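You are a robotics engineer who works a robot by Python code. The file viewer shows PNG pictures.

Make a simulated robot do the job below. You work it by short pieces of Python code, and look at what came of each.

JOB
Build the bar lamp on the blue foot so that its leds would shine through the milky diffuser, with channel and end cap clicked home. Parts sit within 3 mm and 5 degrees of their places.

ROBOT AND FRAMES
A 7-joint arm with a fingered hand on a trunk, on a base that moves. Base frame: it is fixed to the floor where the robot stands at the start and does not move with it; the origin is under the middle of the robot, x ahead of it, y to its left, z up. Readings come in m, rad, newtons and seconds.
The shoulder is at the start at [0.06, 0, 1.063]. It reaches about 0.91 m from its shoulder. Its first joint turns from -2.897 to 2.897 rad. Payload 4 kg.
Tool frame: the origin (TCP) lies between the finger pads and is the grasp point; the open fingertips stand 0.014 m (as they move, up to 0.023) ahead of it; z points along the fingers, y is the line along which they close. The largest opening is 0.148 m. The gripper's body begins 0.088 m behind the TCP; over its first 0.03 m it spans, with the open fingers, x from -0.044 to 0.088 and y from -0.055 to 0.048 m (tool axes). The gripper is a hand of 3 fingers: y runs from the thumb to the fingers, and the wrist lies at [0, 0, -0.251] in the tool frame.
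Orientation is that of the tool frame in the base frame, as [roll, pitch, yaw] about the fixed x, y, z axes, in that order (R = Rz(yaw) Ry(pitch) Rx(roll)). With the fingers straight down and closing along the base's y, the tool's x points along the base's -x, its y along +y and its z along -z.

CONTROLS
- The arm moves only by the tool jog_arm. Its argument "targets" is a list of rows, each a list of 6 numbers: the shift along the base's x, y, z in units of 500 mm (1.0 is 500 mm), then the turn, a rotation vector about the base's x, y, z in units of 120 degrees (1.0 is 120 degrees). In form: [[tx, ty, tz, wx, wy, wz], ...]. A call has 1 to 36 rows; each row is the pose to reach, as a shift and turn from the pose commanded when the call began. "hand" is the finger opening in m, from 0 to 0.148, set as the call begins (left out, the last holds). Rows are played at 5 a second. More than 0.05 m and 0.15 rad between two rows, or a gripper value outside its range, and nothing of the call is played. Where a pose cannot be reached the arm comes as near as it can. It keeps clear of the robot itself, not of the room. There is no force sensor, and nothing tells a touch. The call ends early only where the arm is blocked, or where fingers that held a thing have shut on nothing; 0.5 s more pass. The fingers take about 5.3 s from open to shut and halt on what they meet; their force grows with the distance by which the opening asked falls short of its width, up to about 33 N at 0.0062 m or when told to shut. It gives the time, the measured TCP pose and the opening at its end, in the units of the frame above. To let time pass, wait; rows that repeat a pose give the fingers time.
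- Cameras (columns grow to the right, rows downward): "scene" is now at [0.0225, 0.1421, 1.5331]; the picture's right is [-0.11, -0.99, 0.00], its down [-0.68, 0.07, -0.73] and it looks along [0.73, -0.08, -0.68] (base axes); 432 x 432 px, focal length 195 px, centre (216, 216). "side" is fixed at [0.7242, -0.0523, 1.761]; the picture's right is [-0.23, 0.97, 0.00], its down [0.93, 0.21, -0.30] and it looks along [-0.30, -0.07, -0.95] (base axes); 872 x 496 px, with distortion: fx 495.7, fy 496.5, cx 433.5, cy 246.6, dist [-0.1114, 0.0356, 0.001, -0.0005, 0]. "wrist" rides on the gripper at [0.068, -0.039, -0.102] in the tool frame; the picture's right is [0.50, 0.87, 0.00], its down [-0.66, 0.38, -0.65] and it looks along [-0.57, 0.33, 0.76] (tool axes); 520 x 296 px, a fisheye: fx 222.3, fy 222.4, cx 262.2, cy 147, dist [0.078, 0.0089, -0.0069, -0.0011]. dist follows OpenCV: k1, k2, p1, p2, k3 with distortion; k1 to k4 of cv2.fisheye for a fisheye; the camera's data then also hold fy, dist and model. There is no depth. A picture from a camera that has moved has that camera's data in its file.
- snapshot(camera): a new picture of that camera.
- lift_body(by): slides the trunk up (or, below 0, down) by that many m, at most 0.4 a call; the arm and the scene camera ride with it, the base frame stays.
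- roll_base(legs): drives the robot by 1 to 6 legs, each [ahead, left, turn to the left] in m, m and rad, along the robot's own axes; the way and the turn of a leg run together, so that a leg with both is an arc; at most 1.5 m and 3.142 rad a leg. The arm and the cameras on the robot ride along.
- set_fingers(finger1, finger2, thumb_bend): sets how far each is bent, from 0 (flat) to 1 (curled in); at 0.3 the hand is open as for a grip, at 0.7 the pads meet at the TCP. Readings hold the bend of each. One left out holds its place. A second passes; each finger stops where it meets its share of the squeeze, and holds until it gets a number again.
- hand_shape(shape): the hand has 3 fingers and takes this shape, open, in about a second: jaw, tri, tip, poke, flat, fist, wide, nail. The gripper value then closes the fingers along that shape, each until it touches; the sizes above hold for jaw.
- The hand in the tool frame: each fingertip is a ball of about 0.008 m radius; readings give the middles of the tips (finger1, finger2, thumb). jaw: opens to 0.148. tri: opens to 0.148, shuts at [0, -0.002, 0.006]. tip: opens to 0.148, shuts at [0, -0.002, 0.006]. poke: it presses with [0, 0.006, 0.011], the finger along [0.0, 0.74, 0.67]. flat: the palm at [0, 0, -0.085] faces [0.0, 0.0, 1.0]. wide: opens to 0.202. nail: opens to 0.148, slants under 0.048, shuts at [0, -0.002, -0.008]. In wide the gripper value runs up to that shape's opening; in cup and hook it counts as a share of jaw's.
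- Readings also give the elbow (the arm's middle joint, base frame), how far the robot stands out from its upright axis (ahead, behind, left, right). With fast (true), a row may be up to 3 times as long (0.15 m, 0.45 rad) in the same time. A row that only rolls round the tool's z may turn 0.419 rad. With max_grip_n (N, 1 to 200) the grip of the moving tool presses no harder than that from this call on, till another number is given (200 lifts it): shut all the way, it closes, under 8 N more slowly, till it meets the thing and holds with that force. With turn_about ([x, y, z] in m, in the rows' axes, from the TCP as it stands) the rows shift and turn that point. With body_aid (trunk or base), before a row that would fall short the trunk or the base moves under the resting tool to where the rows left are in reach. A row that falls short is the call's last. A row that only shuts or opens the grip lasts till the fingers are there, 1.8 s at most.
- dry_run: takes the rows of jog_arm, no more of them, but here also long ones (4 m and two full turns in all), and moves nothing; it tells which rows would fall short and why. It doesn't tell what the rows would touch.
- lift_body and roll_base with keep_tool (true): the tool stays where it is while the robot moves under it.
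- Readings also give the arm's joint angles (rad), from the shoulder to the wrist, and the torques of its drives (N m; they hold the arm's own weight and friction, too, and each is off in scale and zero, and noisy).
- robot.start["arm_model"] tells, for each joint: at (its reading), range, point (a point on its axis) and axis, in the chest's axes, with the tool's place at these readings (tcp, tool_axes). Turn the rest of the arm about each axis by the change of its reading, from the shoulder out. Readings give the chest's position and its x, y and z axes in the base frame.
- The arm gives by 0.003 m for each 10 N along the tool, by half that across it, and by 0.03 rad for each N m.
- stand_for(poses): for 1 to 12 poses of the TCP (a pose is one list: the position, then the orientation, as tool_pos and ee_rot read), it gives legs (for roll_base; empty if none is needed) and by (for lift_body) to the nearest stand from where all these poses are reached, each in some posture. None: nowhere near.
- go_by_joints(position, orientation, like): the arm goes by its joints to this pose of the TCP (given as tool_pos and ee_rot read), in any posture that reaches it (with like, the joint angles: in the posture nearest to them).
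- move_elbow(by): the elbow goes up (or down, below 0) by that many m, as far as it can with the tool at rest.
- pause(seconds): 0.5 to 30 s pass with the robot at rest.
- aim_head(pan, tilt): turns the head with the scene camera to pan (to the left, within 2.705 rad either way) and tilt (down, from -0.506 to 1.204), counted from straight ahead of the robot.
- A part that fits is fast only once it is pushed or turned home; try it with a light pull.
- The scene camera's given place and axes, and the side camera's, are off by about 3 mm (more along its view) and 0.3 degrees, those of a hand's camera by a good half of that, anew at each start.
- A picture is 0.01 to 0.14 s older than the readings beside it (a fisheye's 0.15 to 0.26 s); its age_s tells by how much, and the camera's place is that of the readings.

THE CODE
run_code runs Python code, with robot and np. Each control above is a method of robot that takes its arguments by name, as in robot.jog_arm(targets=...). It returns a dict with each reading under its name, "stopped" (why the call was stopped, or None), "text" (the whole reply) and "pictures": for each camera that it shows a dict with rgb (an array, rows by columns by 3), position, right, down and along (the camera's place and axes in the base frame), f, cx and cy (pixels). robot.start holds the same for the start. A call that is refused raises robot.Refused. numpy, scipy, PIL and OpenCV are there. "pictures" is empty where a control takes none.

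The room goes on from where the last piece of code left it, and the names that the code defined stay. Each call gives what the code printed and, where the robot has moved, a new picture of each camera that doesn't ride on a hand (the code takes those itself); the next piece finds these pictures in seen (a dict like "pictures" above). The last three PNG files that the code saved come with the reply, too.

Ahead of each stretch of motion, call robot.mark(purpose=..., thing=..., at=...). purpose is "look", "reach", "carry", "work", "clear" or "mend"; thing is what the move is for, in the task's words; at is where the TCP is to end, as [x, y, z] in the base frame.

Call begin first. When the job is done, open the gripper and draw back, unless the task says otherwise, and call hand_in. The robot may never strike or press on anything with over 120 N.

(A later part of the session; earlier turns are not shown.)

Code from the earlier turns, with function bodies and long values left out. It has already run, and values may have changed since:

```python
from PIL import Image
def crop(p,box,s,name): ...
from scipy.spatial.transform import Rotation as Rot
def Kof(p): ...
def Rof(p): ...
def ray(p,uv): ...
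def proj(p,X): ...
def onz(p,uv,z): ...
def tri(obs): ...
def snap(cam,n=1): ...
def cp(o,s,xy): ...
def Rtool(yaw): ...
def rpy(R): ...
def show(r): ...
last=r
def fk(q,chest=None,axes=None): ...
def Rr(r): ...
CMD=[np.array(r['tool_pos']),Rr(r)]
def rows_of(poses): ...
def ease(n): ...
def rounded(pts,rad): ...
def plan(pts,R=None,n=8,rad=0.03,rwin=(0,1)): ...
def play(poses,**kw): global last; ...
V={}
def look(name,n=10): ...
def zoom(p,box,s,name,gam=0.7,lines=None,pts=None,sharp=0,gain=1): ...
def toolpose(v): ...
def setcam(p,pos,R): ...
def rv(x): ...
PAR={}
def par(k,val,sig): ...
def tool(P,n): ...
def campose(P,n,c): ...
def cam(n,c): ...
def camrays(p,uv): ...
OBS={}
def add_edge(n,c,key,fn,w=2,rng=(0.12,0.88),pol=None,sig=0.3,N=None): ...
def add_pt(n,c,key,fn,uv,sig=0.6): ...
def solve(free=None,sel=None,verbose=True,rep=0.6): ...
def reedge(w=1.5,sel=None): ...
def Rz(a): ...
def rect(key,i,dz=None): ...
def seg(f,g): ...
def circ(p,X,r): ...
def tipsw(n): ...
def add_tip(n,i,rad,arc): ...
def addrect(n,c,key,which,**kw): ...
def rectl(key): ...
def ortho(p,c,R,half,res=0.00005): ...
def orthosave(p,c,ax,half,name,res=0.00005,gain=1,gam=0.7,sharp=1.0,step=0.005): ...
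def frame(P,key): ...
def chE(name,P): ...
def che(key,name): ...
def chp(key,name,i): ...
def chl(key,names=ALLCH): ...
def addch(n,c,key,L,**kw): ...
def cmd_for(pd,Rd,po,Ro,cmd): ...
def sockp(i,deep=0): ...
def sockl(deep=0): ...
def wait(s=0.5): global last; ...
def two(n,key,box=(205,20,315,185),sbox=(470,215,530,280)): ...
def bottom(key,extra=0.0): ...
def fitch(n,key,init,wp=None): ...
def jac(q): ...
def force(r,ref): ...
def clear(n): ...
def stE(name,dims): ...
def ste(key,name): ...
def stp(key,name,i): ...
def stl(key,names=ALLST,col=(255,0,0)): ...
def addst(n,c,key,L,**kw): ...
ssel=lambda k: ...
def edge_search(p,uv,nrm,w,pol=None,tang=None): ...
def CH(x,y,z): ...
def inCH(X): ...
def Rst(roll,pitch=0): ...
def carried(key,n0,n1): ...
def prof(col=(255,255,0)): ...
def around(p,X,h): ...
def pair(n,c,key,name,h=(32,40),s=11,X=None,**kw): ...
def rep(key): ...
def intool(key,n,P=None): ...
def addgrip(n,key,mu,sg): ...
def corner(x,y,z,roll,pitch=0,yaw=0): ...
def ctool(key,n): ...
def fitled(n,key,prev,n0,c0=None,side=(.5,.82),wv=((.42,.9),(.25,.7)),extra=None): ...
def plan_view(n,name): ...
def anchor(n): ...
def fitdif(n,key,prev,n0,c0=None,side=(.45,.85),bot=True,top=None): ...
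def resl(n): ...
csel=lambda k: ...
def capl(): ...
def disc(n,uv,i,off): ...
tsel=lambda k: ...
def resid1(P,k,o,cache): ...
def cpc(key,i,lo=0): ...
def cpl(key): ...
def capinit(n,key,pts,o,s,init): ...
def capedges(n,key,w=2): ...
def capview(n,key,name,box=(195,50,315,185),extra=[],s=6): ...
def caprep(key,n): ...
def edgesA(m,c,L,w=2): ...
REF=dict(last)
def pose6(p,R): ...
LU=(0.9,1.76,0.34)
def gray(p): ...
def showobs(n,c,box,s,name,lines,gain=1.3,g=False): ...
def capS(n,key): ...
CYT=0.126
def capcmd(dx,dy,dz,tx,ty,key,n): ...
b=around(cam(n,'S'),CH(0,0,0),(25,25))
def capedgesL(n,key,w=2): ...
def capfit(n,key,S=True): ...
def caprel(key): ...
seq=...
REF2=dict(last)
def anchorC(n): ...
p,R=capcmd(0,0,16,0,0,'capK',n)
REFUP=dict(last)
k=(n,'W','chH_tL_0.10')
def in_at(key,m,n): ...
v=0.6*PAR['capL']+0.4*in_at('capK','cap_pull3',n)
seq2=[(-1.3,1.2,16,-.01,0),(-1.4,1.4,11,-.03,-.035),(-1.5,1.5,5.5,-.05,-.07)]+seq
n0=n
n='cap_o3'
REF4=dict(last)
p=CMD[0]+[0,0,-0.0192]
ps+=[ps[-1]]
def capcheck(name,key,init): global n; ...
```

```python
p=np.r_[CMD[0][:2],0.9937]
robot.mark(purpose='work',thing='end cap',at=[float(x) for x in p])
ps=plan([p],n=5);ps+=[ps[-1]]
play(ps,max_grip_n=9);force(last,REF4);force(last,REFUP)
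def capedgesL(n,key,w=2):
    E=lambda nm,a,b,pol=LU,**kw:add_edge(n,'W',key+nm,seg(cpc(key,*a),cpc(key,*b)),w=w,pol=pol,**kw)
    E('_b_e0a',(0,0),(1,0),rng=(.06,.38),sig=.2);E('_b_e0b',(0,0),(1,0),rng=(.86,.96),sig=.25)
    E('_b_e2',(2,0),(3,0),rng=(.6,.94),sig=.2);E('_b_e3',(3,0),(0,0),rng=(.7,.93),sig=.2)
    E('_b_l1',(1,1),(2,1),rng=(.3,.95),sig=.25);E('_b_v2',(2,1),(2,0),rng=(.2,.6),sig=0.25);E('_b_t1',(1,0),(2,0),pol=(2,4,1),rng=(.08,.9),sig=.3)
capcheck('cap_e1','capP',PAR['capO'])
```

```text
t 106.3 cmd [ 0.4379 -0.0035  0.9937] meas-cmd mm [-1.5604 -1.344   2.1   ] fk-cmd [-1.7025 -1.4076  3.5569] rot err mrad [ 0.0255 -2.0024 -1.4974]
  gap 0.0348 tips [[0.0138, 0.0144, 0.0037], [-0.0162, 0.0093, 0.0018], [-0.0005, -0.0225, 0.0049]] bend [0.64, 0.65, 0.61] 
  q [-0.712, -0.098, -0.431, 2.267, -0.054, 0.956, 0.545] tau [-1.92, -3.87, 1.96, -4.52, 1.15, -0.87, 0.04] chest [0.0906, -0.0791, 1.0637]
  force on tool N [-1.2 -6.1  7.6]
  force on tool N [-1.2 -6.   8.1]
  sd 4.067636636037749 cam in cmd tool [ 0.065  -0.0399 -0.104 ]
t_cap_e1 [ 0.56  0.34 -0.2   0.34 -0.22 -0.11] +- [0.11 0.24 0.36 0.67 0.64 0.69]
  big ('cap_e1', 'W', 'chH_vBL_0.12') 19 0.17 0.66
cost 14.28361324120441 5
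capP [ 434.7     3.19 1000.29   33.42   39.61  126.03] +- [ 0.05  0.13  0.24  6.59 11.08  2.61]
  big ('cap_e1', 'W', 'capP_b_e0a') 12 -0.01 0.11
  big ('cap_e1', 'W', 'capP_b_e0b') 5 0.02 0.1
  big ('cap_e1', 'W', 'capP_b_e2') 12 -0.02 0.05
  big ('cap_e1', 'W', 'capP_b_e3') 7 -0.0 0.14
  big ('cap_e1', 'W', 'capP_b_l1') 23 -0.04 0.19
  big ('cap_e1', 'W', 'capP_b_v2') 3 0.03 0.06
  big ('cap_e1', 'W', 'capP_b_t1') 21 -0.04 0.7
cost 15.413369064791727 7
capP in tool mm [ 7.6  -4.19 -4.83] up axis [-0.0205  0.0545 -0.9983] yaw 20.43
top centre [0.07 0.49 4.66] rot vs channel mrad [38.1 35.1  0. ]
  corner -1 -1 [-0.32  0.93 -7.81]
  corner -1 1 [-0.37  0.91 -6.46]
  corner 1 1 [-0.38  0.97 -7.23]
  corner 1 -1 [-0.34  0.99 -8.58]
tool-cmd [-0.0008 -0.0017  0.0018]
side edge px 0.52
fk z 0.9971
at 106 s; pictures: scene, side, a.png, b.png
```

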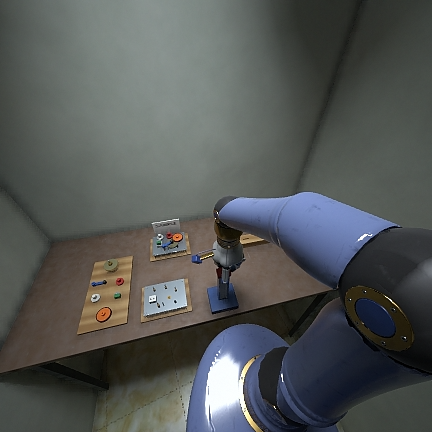

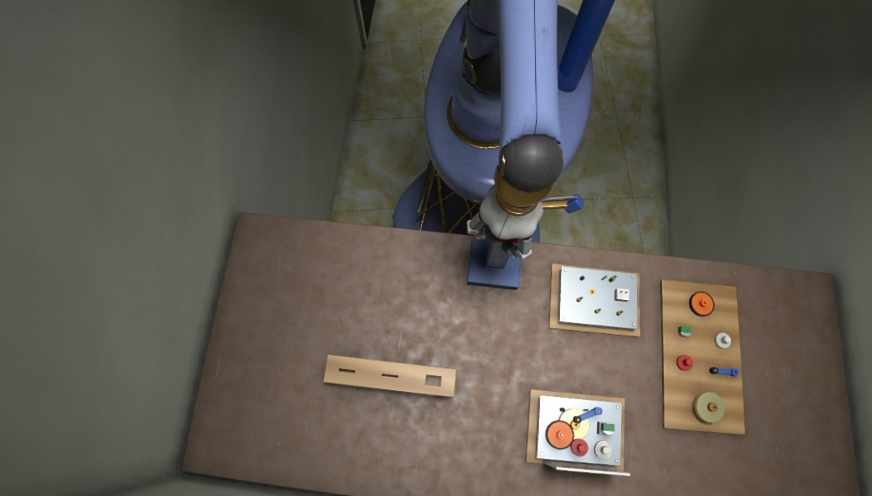

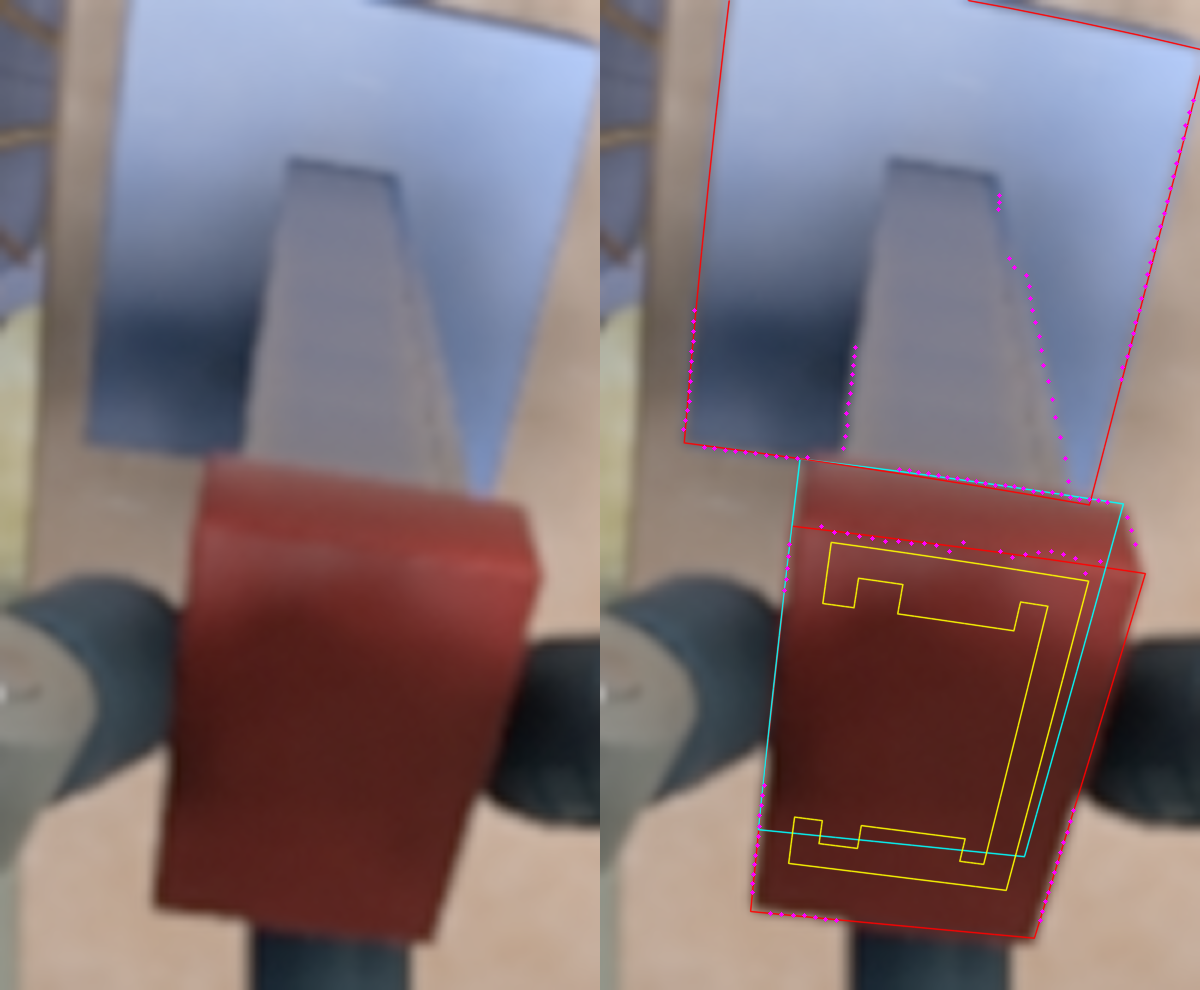

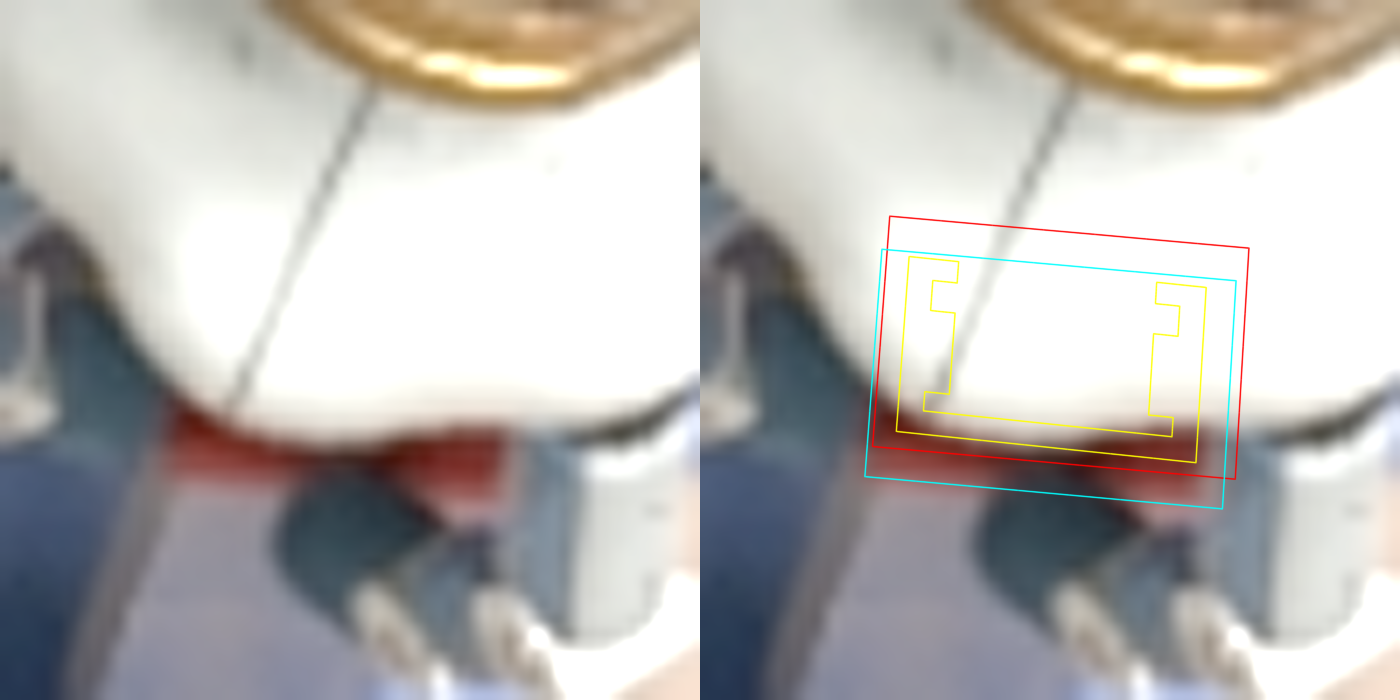

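```python
p=CMD[0]+[-0.0002,-0.0008,0.0043]
robot.mark(purpose='work',thing='end cap',at=[float(x) for x in p])
ps=plan([p],n=4);ps+=[ps[-1]]
play(ps);force(last,REF4);force(last,REFUP)
capcheck('cap_e2','capQ',PAR['capO'])
def uniform(L):
    for m,key in L:
        for k in [k for k in OBS if k[0]==m and k[2].startswith('cap')]: OBS.pop(k)
        par(key,PAR[key],[.01]*3+[.2,.2,.5]);capedgesL(m,key,1.5);OBS.pop((m,'W',key+'_b_t1'),None)
        sel=lambda k:k[0]==m and k[1]=='W' and k[2].startswith(key)
        s=m
        for fixed in (0,1):
            v=PAR[key].copy()
            if fixed: v[3:5]=0
            par(key,v,[.01]*3+([.001,.001] if fixed else [.2,.2])+[.5]);solve([key],sel,verbose=False);p_,R_=frame(PAR,key)
            c=sum(((resid1(PAR,k,o,{})/o['sig'])**2).sum() for k,o in OBS.items() if sel(k))
            s+=' | %s %s cost %.1f'%(inCH(p_).round(2),(Rot.from_matrix(Rz(CYT).T@R_).as_rotvec()*1e3).round(0),c)
        print(s,'in tool',(intool(key,m)[0]*1e3).round(2))
LL=[('cap_o2','capF'),('cap_p1','capG'),('cap_p2','capH'),('cap_pull','capI'),('cap_pull2','capJ'),('cap_pull3','capK'),('cap_o3','capN'),('cap_p3','capO'),('cap_e1','capP'),('cap_e2','capQ')]
uniform(LL)
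```

```text
t 107.4 cmd [ 0.4377 -0.0043  0.998 ] meas-cmd mm [-0.7604 -1.644   0.2   ] fk-cmd [-1.4969 -0.8356  0.4755] rot err mrad [ 0.0255 -2.0024 -1.4974]
  gap 0.0341 tips [[0.0151, 0.0148, 0.0036], [-0.0159, 0.0088, 0.0026], [-0.0005, -0.0225, 0.0049]] bend [0.64, 0.65, 0.61] 
  q [-0.71, -0.101, -0.429, 2.265, -0.056, 0.962, 0.545] tau [-1.19, -5.8, 1.35, -6.81, 0.74, -0.56, 0.01] chest [0.091, -0.0788, 1.0637]
  force on tool N [-0.8 -3.7 -1.4]
  force on tool N [-0.8 -3.6 -0.8]
  sd 3.223780014245304 cam in cmd tool [ 0.0657 -0.0388 -0.1015]
t_cap_e2 [-0.12  0.79 -0.48  0.65 -0.12 -0.11] +- [0.11 0.25 0.36 0.68 0.64 0.69]
  big ('cap_e2', 'W', 'foot_e3_0.70') 11 -0.44 0.15
  big ('cap_e2', 'W', 'chH_vBL_0.12') 18 0.21 0.56
cost 19.1944276742073 5
capQ [ 434.76    2.98 1000.73   32.75   39.77  126.71] +- [ 0.05  0.13  0.24  6.51 11.25  2.64]
  big ('cap_e2', 'W', 'capQ_b_e0a') 12 0.01 0.14
  big ('cap_e2', 'W', 'capQ_b_e0b') 5 0.02 0.13
  big ('cap_e2', 'W', 'capQ_b_e2') 12 -0.02 0.04
  big ('cap_e2', 'W', 'capQ_b_e3') 7 -0.01 0.17
  big ('cap_e2', 'W', 'capQ_b_l1') 23 -0.1 0.2
  big ('cap_e2', 'W', 'capQ_b_v2') 3 0.06 0.02
  big ('cap_e2', 'W', 'capQ_b_t1') 21 0.06 0.69
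cost 17.067862656221692 7
capQ in tool mm [ 7.73 -4.26 -3.41] up axis [-0.0205  0.0543 -0.9983] yaw 20.51
top centre [0.11 0.27 5.11] rot vs channel mrad [37.5 35.3  0.7]
  corner -1 -1 [-0.28  0.7  -7.35]
  corner -1 1 [-0.35  0.67 -6.03]
  corner 1 1 [-0.37  0.75 -6.8 ]
  corner 1 -1 [-0.29  0.77 -8.13]
tool-cmd [-0.0005 -0.0013 -0.0007]
side edge px 0.43
fk z 0.9983
cap_o2 | [-0.3  -0.14  7.38] [-16.  -4.  13.] cost 4.1 | [-0.31 -0.11  7.68] [-0.  0. 14.] cost 5.0 in tool [ 3.8  -3.87  0.99]
cap_p1 | [0.04 0.38 4.06] [-18.   0.  23.] cost 2.7 | [0.01 0.4  4.38] [-0.  0. 24.] cost 4.7 in tool [ 4.56 -3.6  -0.85]
cap_p2 | [-0.2   0.49  3.55] [-9. 10. 25.] cost 4.2 | [-0.23  0.47  3.71] [-0.  0. 27.] cost 7.2 in tool [ 4.78 -3.28 -1.9 ]
cap_pull | [-0.2   0.65  4.02] [-10.   9.  24.] cost 2.7 | [-0.23  0.62  4.19] [-0.  0. 25.] cost 5.5 in tool [ 5.02 -2.94 -1.05]
cap_pull2 | [-0.08  0.39  4.42] [-7. 10. 23.] cost 3.7 | [-0.11  0.36  4.55] [-0.  0. 24.] cost 6.1 in tool [ 4.76 -3.26  0.38]
cap_pull3 | [-0.19  0.44  7.24] [-27. -12.  24.] cost 2.9 | [-0.2   0.5   7.73] [-0.  0. 25.] cost 4.1 in tool [ 5.26 -3.54 -0.23]
cap_o3 | [-0.06 -0.82  8.01] [-16. -21.  -9.] cost 3.1 | [-0.03 -0.76  8.29] [  0.  -0. -10.] cost 4.1 in tool [ 5.29 -3.79  0.05]
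cap_p3 | [0.09 0.37 3.71] [-8.  6. -3.] cost 4.2 | [0.07 0.35 3.85] [-0.  0. -2.] cost 5.6 in tool [ 7.88 -3.22 -6.14]
cap_e1 | [0.05 0.38 4.09] [ 6. 11. -1.] cost 3.3 | [0.04 0.34 3.98] [-0.  0. -1.] cost 3.7 in tool [ 7.45 -4.18 -4.14]
cap_e2 | [0.08 0.15 4.32] [-6.  6. -0.] cost 4.8 | [0.06 0.13 4.42] [-0.  0.  1.] cost 5.8 in tool [ 7.58 -4.26 -2.73]
at 107 s; pictures: scene, side, a.png, b.png
```

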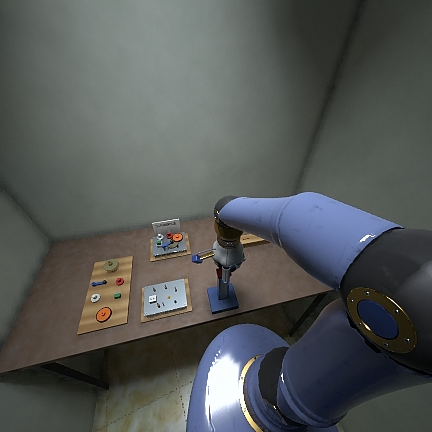

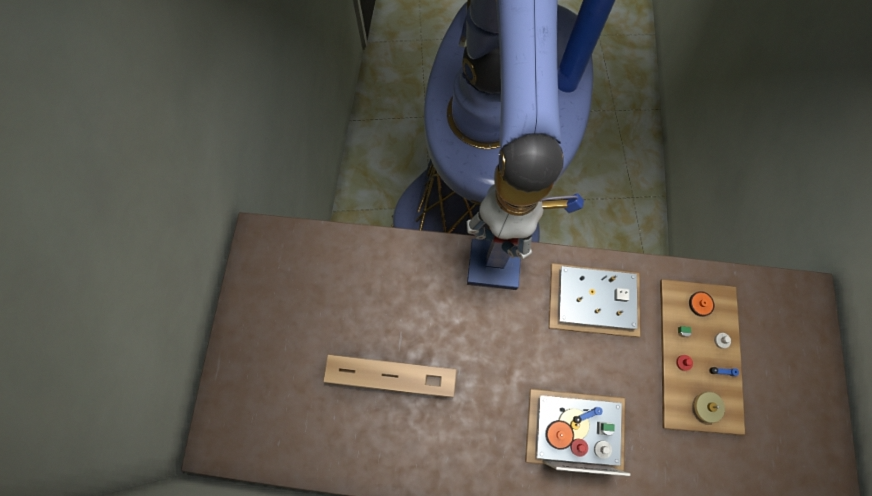

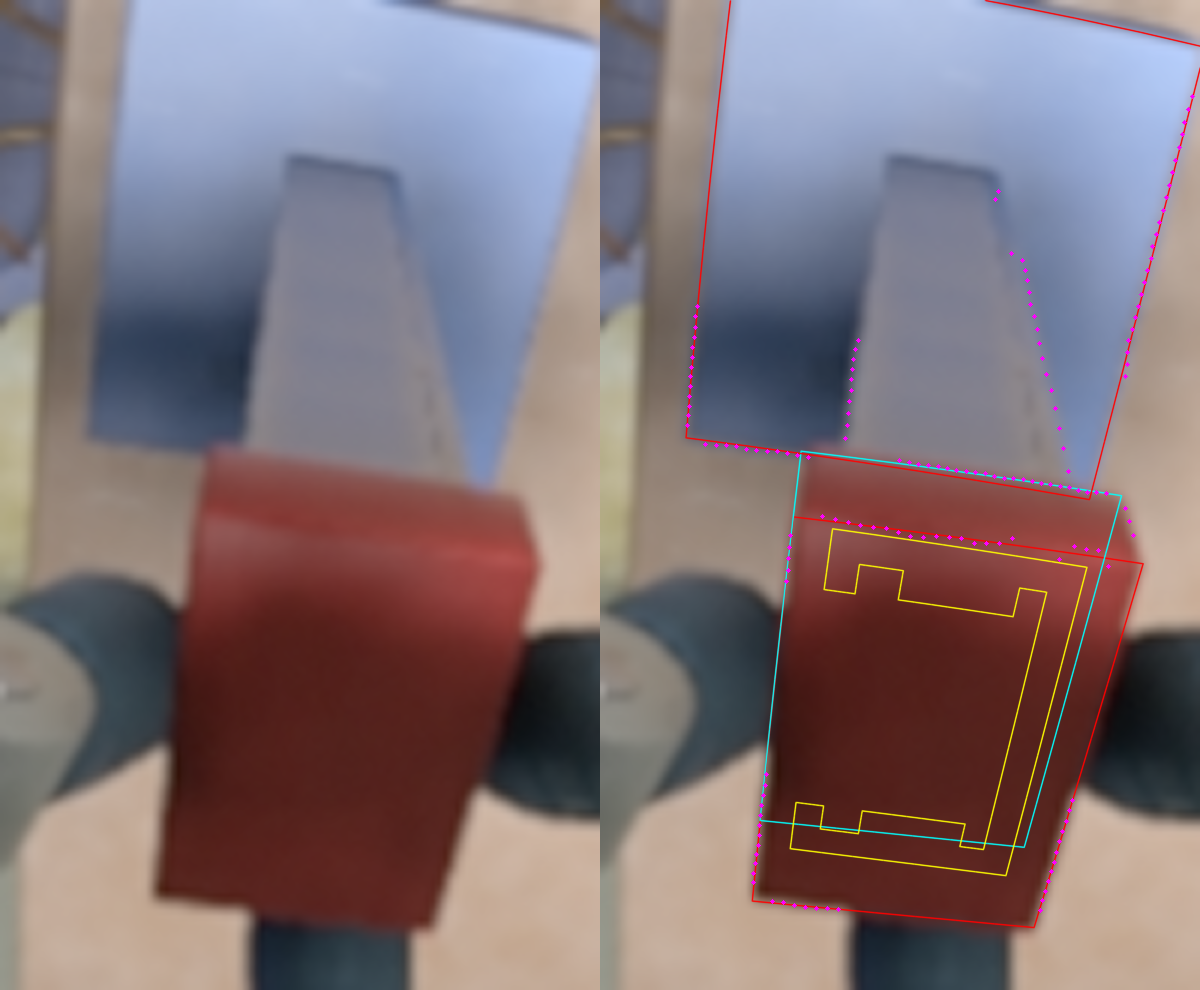

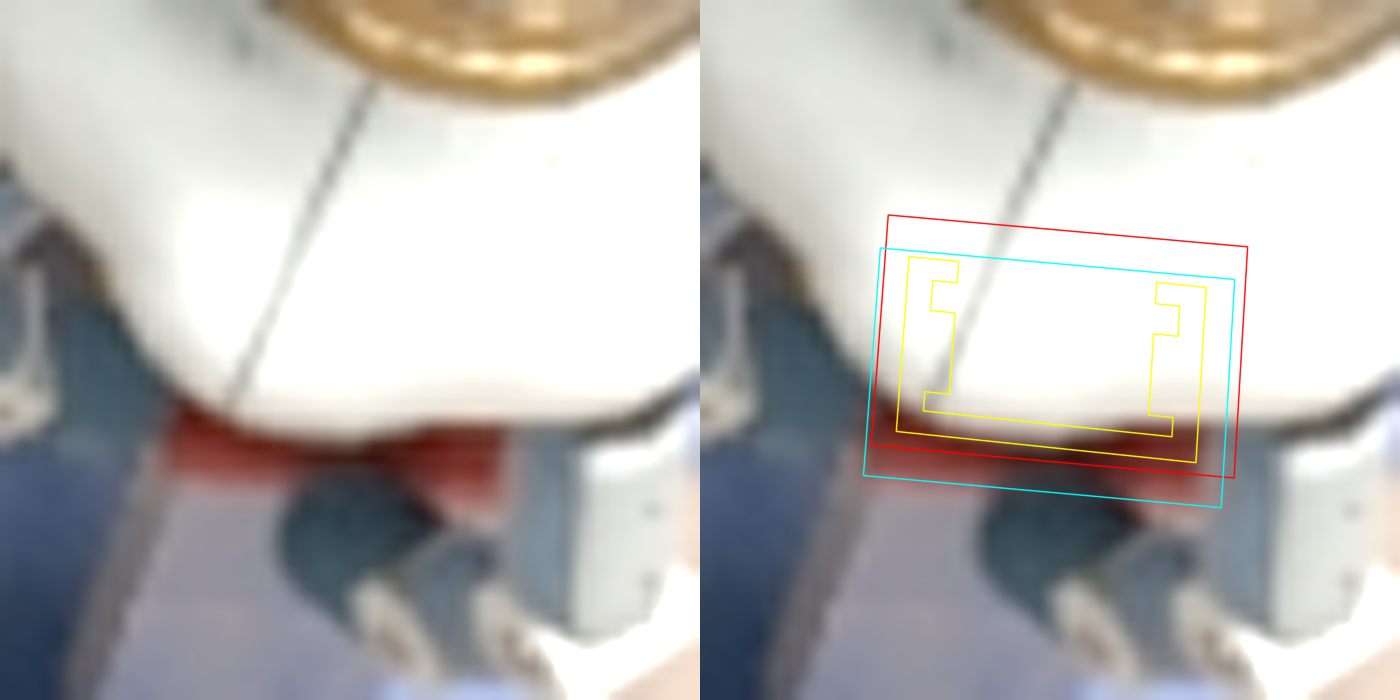

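```python
c0=CH(0,0,0);D=Rz(0.025)
p=c0+D@(CMD[0]-c0)+[0,-0.0017,0.0006];R=D@CMD[1]
robot.mark(purpose='work',thing='end cap',at=[float(x) for x in p])
ps=plan([p],R,n=3);ps+=[ps[-1]]
play(ps);force(last,REF4);force(last,REFUP)
capcheck('cap_e3','capR',PAR['capQ'])
uniform(LL[-3:]+[('cap_e3','capR')])
```

```text
t 108.4 cmd [ 0.4378 -0.0059  0.9986] meas-cmd mm [-0.7334 -0.3205 -0.3   ] fk-cmd [-1.3267  0.7084 -1.9062] rot err mrad [-3.4343  0.7765 -6.494 ]
  gap 0.0337 tips [[0.0151, 0.0148, 0.0036], [-0.0159, 0.0088, 0.0026], [-0.0005, -0.0225, 0.0049]] bend [0.64, 0.65, 0.61] 
  q [-0.71, -0.099, -0.431, 2.264, -0.058, 0.965, 0.522] tau [-0.08, -6.45, 0.41, -6.87, 0.27, -0.14, -0.09] chest [0.0915, -0.0777, 1.0622]
  force on tool N [ 0.1 -0.7 -4. ]
  force on tool N [ 0.1 -0.6 -3.5]
  sd 5.29868359182254 cam in cmd tool [ 0.0672 -0.04   -0.101 ]
t_cap_e3 [ 0.49  0.66 -0.38  0.51 -0.19 -0.09] +- [0.12 0.24 0.36 0.67 0.64 0.69]
  big ('cap_e3', 'W', 'chH_vBL_0.12') 20 0.24 0.6
  big ('cap_e3', 'W', 'chH_vFL_0.12') 10 -0.21 0.36
cost 19.457795037372815 5
capR [ 434.74    2.88 1000.51   22.72   31.58  126.04] +- [ 0.05  0.13  0.24  6.82 11.08  2.64]
  big ('cap_e3', 'W', 'capR_b_e0a') 12 -0.01 0.1
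  big ('cap_e3', 'W', 'capR_b_e0b') 5 0.02 0.07
  big ('cap_e3', 'W', 'capR_b_e2') 12 -0.01 0.05
  big ('cap_e3', 'W', 'capR_b_e3') 7 -0.0 0.14
  big ('cap_e3', 'W', 'capR_b_l1') 23 -0.06 0.19
  big ('cap_e3', 'W', 'capR_b_v2') 3 0.04 0.04
  big ('cap_e3', 'W', 'capR_b_t1') 17 0.02 0.71
cost 15.765533799722647 7
capR in tool mm [ 8.09 -4.33 -2.94] up axis [-0.0167  0.0427 -0.999 ] yaw 19.27
top centre [0.08 0.17 4.89] rot vs channel mrad [26.5 28.5  0. ]
  corner -1 -1 [-0.24  0.47 -7.45]
  corner -1 1 [-0.3   0.46 -6.52]
  corner 1 1 [-0.31  0.51 -7.14]
  corner 1 -1 [-0.25  0.53 -8.08]
tool-cmd [-0.0005 -0.0001 -0.001 ]
side edge px 0.46
fk z 0.998
cap_p3 | [0.09 0.37 3.74] [-6.  6. -3.] cost 4.3 | [0.07 0.35 3.84] [-0.  0. -2.] cost 5.5 in tool [ 7.88 -3.22 -6.13]
cap_e1 | [0.04 0.37 4.06] [ 5.  9. -1.] cost 3.7 | [0.03 0.34 3.97] [-0.  0. -0.] cost 4.0 in tool [ 7.45 -4.19 -4.14]
cap_e2 | [0.07 0.16 4.34] [-5.  4.  1.] cost 4.4 | [0.06 0.14 4.43] [-0.  0.  1.] cost 5.0 in tool [ 7.59 -4.27 -2.73]
cap_e3 | [0.05 0.06 4.12] [-17.  -2.  -1.] cost 2.4 | [0.04 0.07 4.41] [-0.  0. -0.] cost 3.7 in tool [ 7.98 -4.33 -2.46]
at 108 s; pictures: scene, side, a.png, b.png
```

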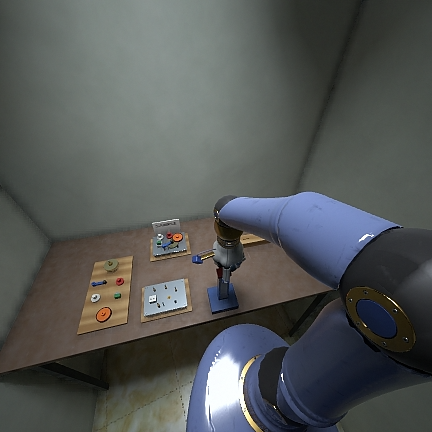

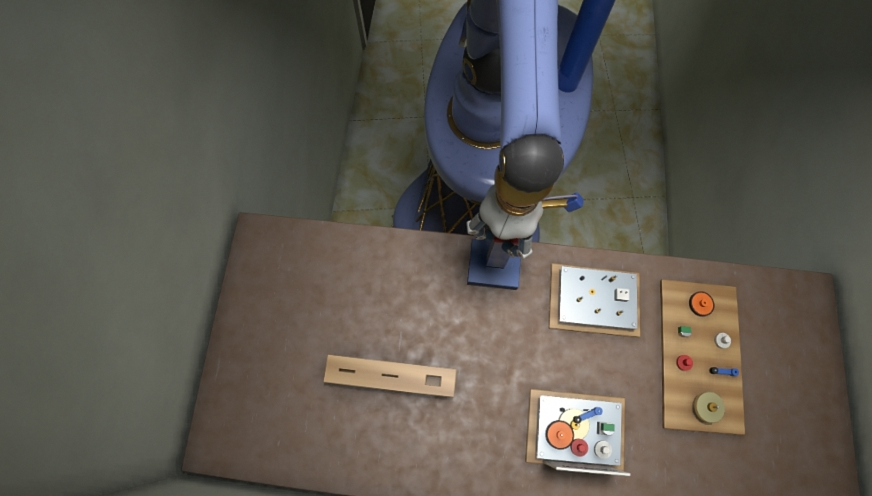

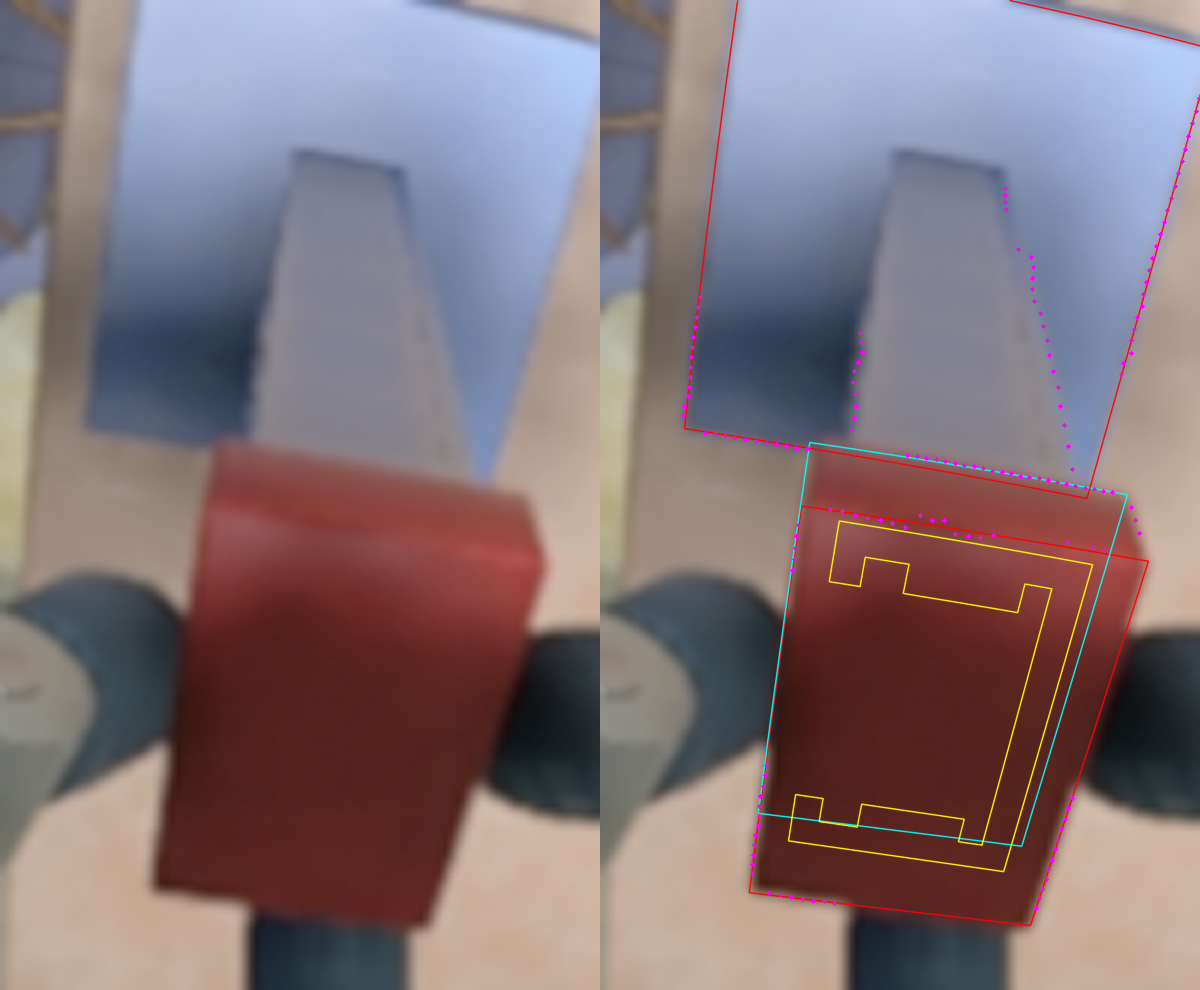

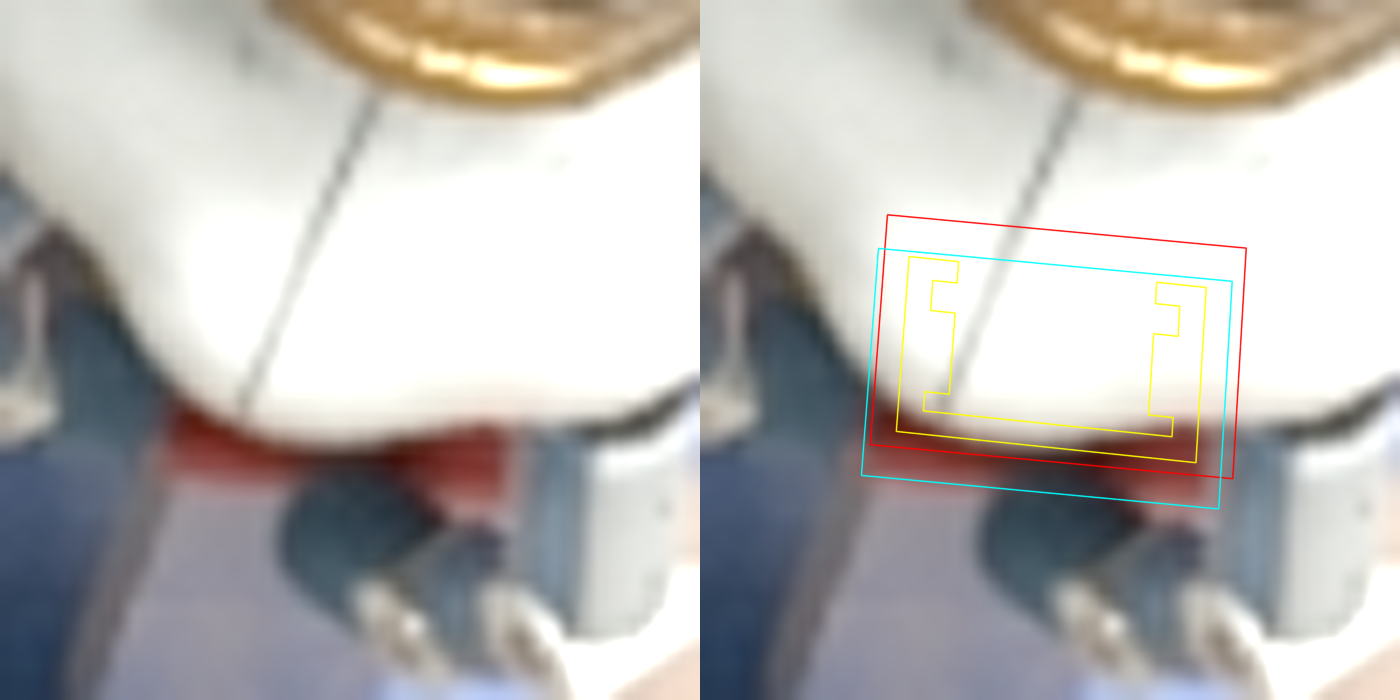

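```python
p=CMD[0]+[0,0,-0.0015]
robot.mark(purpose='clear',thing='end cap',at=[float(x) for x in p])
play([(p,CMD[1].copy())]*3,hand=0.066);force(last,REF4)
n='cap_rel';look(n)
zoom(cam(n,'W'),(100,0,420,220),3,'a.png',gain=1.3,lines=cpl('capR'))
```

```text
t 109.5 cmd [ 0.4378 -0.0059  0.9971] meas-cmd mm [-0.6334 -0.3205  1.2   ] fk-cmd [-0.9358  0.8219 -0.3769] rot err mrad [-4.043  -2.1719 -0.4933]
  gap 0.0567 tips [[0.0284, 0.0203, 0.0045], [-0.0293, 0.0169, 0.005], [-0.0007, -0.0362, 0.0055]] bend [0.56, 0.57, 0.54] 
  q [-0.71, -0.099, -0.431, 2.264, -0.058, 0.963, 0.518] tau [-0.26, -5.33, 0.32, -5.62, 0.06, -0.02, -0.03] chest [0.0914, -0.0777, 1.0622]
  force on tool N [ 0.3  0.1 -0.1]
  sd 4.709004922882768 cam in cmd tool [ 0.067  -0.0401 -0.1025]
at 110 s; pictures: scene, side, a.png
```

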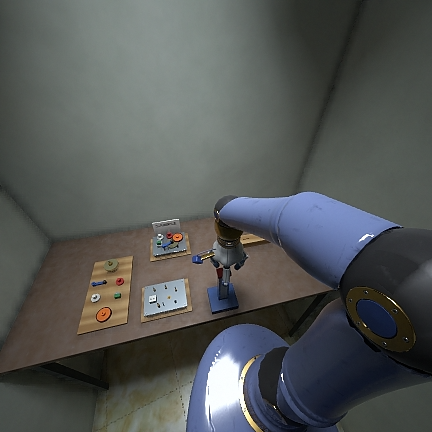

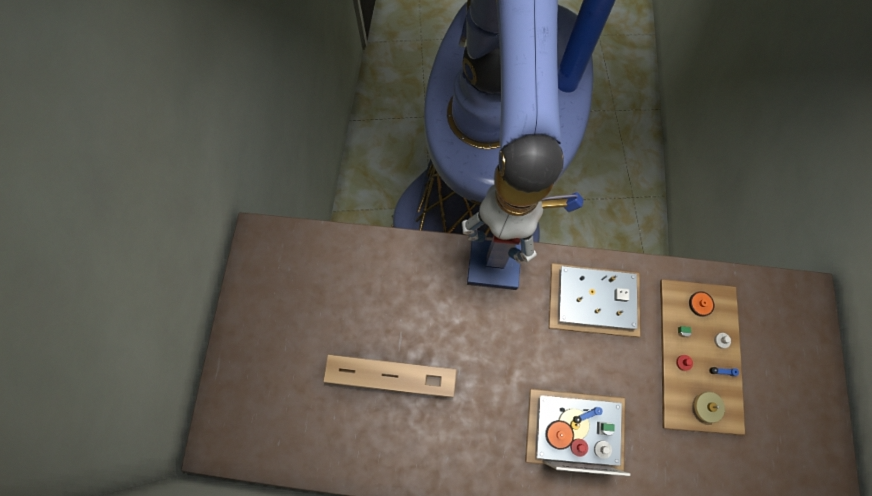

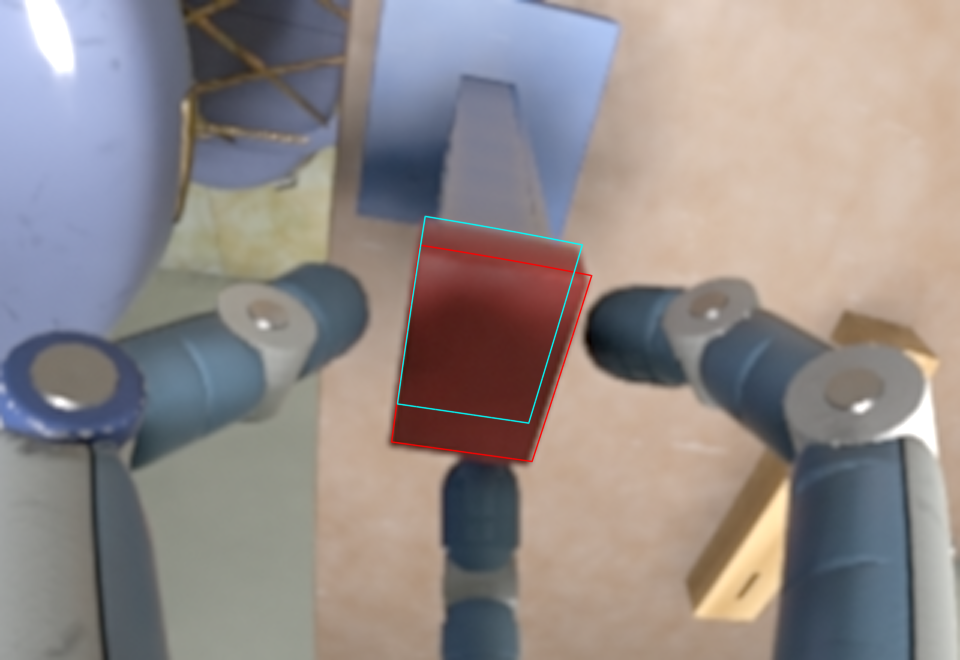

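```python
p=np.array([0.44,-0.14,1.13])
ps=plan([CMD[0]+[0,0,0.075],p],n=9,rad=0.04)
robot.mark(purpose='clear',thing='end cap',at=[float(x) for x in p])
play(ps,hand=0.10)
n='final';look(n)
par('capZ',PAR['capR'],[.01,.01,.002,.02,.02,.5])
for w in (1.5,1.2):
    add_edge(n,'S','capZ_b_s0',seg(cpc('capZ',0,0),cpc('capZ',1,0)),w=w,pol=None,sig=.3)
    add_edge(n,'S','capZ_b_s1',seg(cpc('capZ',1,0),cpc('capZ',2,0)),w=w,pol=None,sig=.3)
    add_edge(n,'S','capZ_b_s2',seg(cpc('capZ',2,1),cpc('capZ',3,1)),w=w,pol=None,sig=.3)
    add_edge(n,'S','capZ_b_s3',seg(cpc('capZ',3,1),cpc('capZ',0,1)),w=w,pol=None,sig=.3)
    add_edge(n,'C','capZ_b_c2',seg(cpc('capZ',2,0),cpc('capZ',3,0)),w=w,pol=None,sig=.3)
    add_edge(n,'C','capZ_b_c0',seg(cpc('capZ',0,1),cpc('capZ',1,1)),w=w,pol=None,sig=.3)
    solve(['capZ'],lambda k:k[0]==n,verbose=False)
caprel('capZ')
ims=[]
for c,h,s in (('S',(45,50),7),('C',(32,35),10)):
    pc=cam(n,c);bb=around(pc,CH(0,0,-90),h);zoom(pc,bb,s,'a.png',gain=1.3);ims.append(np.array(Image.open('a.png'))[:700])
Image.fromarray(np.hstack(ims)).save('a.png')
A=V['start']['S']['rgb'];B=V[n]['S']['rgb']
Image.fromarray(np.vstack([A[200:,300:800],B[200:,300:800]])).resize((1000,1184),Image.LANCZOS).save('b.png')
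```

```text
t 111.9 cmd [ 0.44 -0.14  1.13] meas-cmd mm [-0.9  1.2  0.6] fk-cmd [-0.7438  1.9131 -0.5947] rot err mrad [-2.0843 -2.5762 -0.4962]
  gap 0.0977 tips [[0.0503, 0.0292, 0.0066], [-0.0495, 0.0292, 0.0057], [-0.0002, -0.0585, 0.0065]] bend [0.43, 0.43, 0.44] 
  q [-0.611, -0.274, -0.653, 1.946, -0.169, 1.41, 0.209] tau [-0.26, -1.73, 1.55, -6.05, -0.02, -0.06, 0.03] chest [0.0913, -0.0777, 1.0618]
  sd 3.8300658823674127 cam in cmd tool [ 0.0684 -0.0398 -0.102 ]
no edge final S capZ_b_s2
no edge final C capZ_b_c0
top centre [-0.26  0.73  4.02] rot vs channel mrad [ 6.7  1.1 -8.9]
  corner -1 -1 [-0.4   0.89 -8.28]
  corner -1 1 [-0.15  0.89 -8.05]
  corner 1 1 [-0.15  0.74 -8.07]
  corner 1 -1 [-0.4   0.74 -8.31]
at 112 s; pictures: scene, side, a.png, b.png
```

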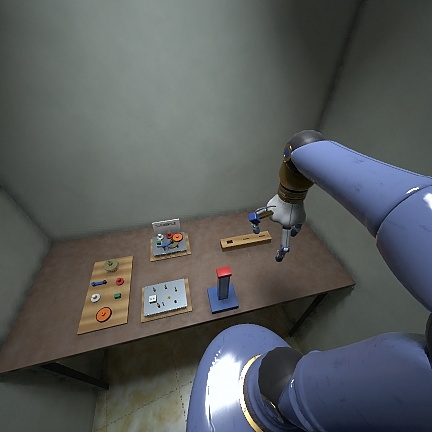

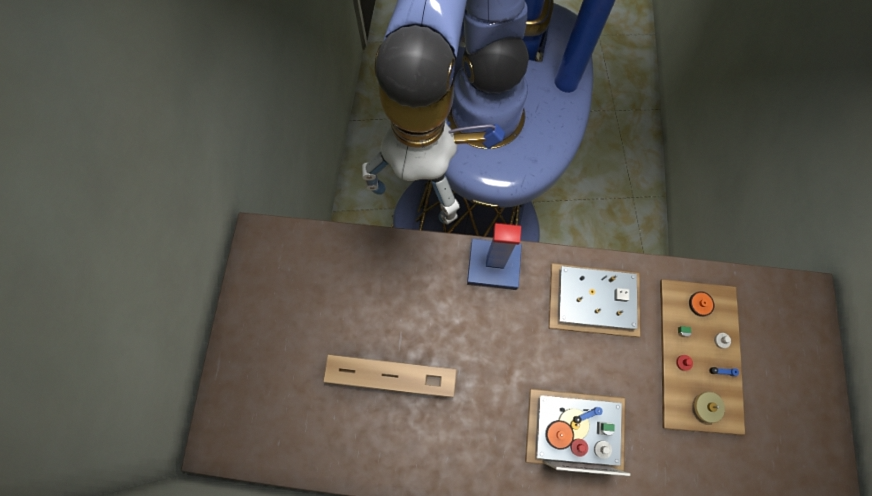

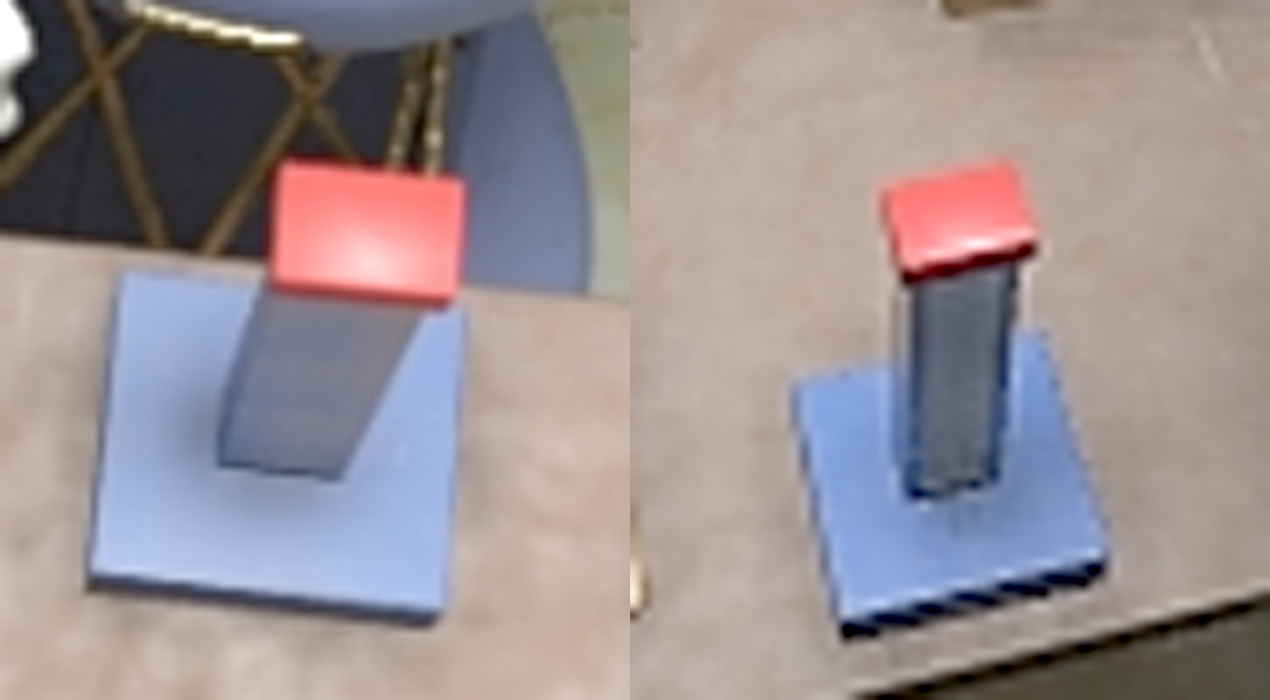

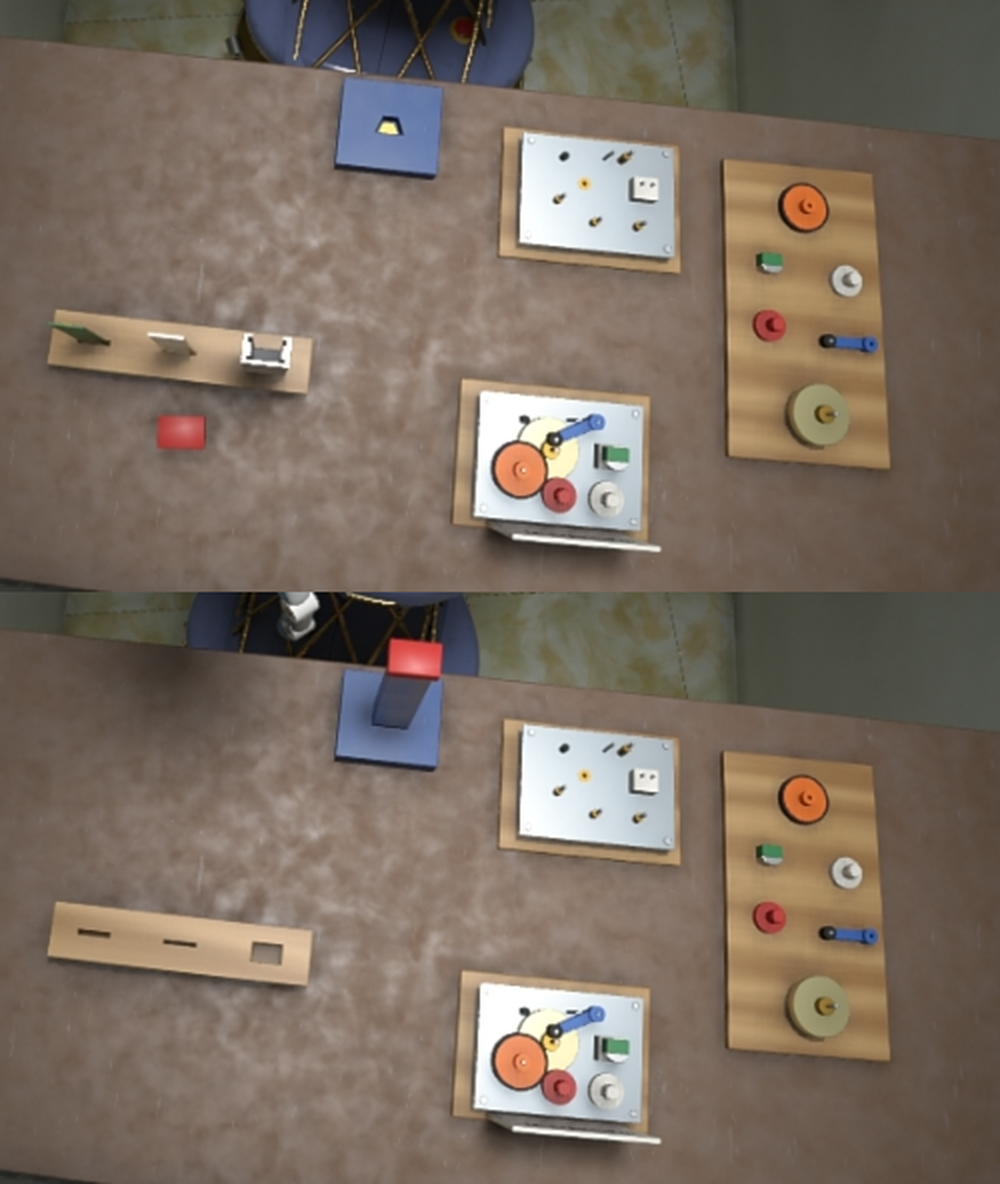

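```python
m='cap_rel';tool(PAR,m);anchorC(m);par('capS_',PAR['capR'],[.01]*3+[.2,.2,.5]);capfit(m,'capS_',S=False)
uniform([('cap_e3','capR'),(m,'capS_')])
```

```text
t_cap_rel [ 0.45  0.81 -0.44  0.59  0.   -0.18] +- [0.12 0.24 0.36 0.68 0.64 0.69]
  big ('cap_rel', 'W', 'chH_vBL_0.12') 17 0.26 0.58
  big ('cap_rel', 'W', 'chH_vFL_0.12') 10 -0.28 0.29
cost 22.417844727103997 5
capS_ [ 434.76    3.01 1000.69   28.56   34.55  127.79] +- [ 0.05  0.13  0.24  6.59 11.07  2.64]
  big ('cap_rel', 'W', 'capS__b_e0a') 12 -0.01 0.08
  big ('cap_rel', 'W', 'capS__b_e0b') 5 0.03 0.08
  big ('cap_rel', 'W', 'capS__b_e2') 12 -0.01 0.05
  big ('cap_rel', 'W', 'capS__b_e3') 7 -0.0 0.16
  big ('cap_rel', 'W', 'capS__b_l1') 23 -0.05 0.19
  big ('cap_rel', 'W', 'capS__b_v2') 3 0.03 0.06
  big ('cap_rel', 'W', 'capS__b_t1') 21 -0.04 0.58
cost 12.67262607180291 7
capS_ in tool mm [ 8.08 -4.47 -3.17] up axis [-0.0212  0.0483 -0.9986] yaw 19.17
top centre [0.11 0.3  5.07] rot vs channel mrad [32.7 30.7  1.8]
  corner -1 -1 [-0.21  0.66 -7.36]
  corner -1 1 [-0.32  0.64 -6.2 ]
  corner 1 1 [-0.33  0.73 -6.87]
  corner 1 -1 [-0.22  0.75 -8.03]
cap_e3 | [0.06 0.07 4.13] [-16.  -1.  -1.] cost 2.3 | [0.05 0.07 4.41] [-0.  0. -1.] cost 3.5 in tool [ 7.98 -4.33 -2.47]
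cap_rel | [0.09 0.18 4.36] [-8.  1.  0.] cost 2.2 | [0.08 0.18 4.5 ] [-0.  0.  1.] cost 2.8 in tool [ 7.96 -4.46 -2.59]
at 112 s; pictures: none, as the robot has not moved
```

Request:
hand_in()

```text
Handed in.
```

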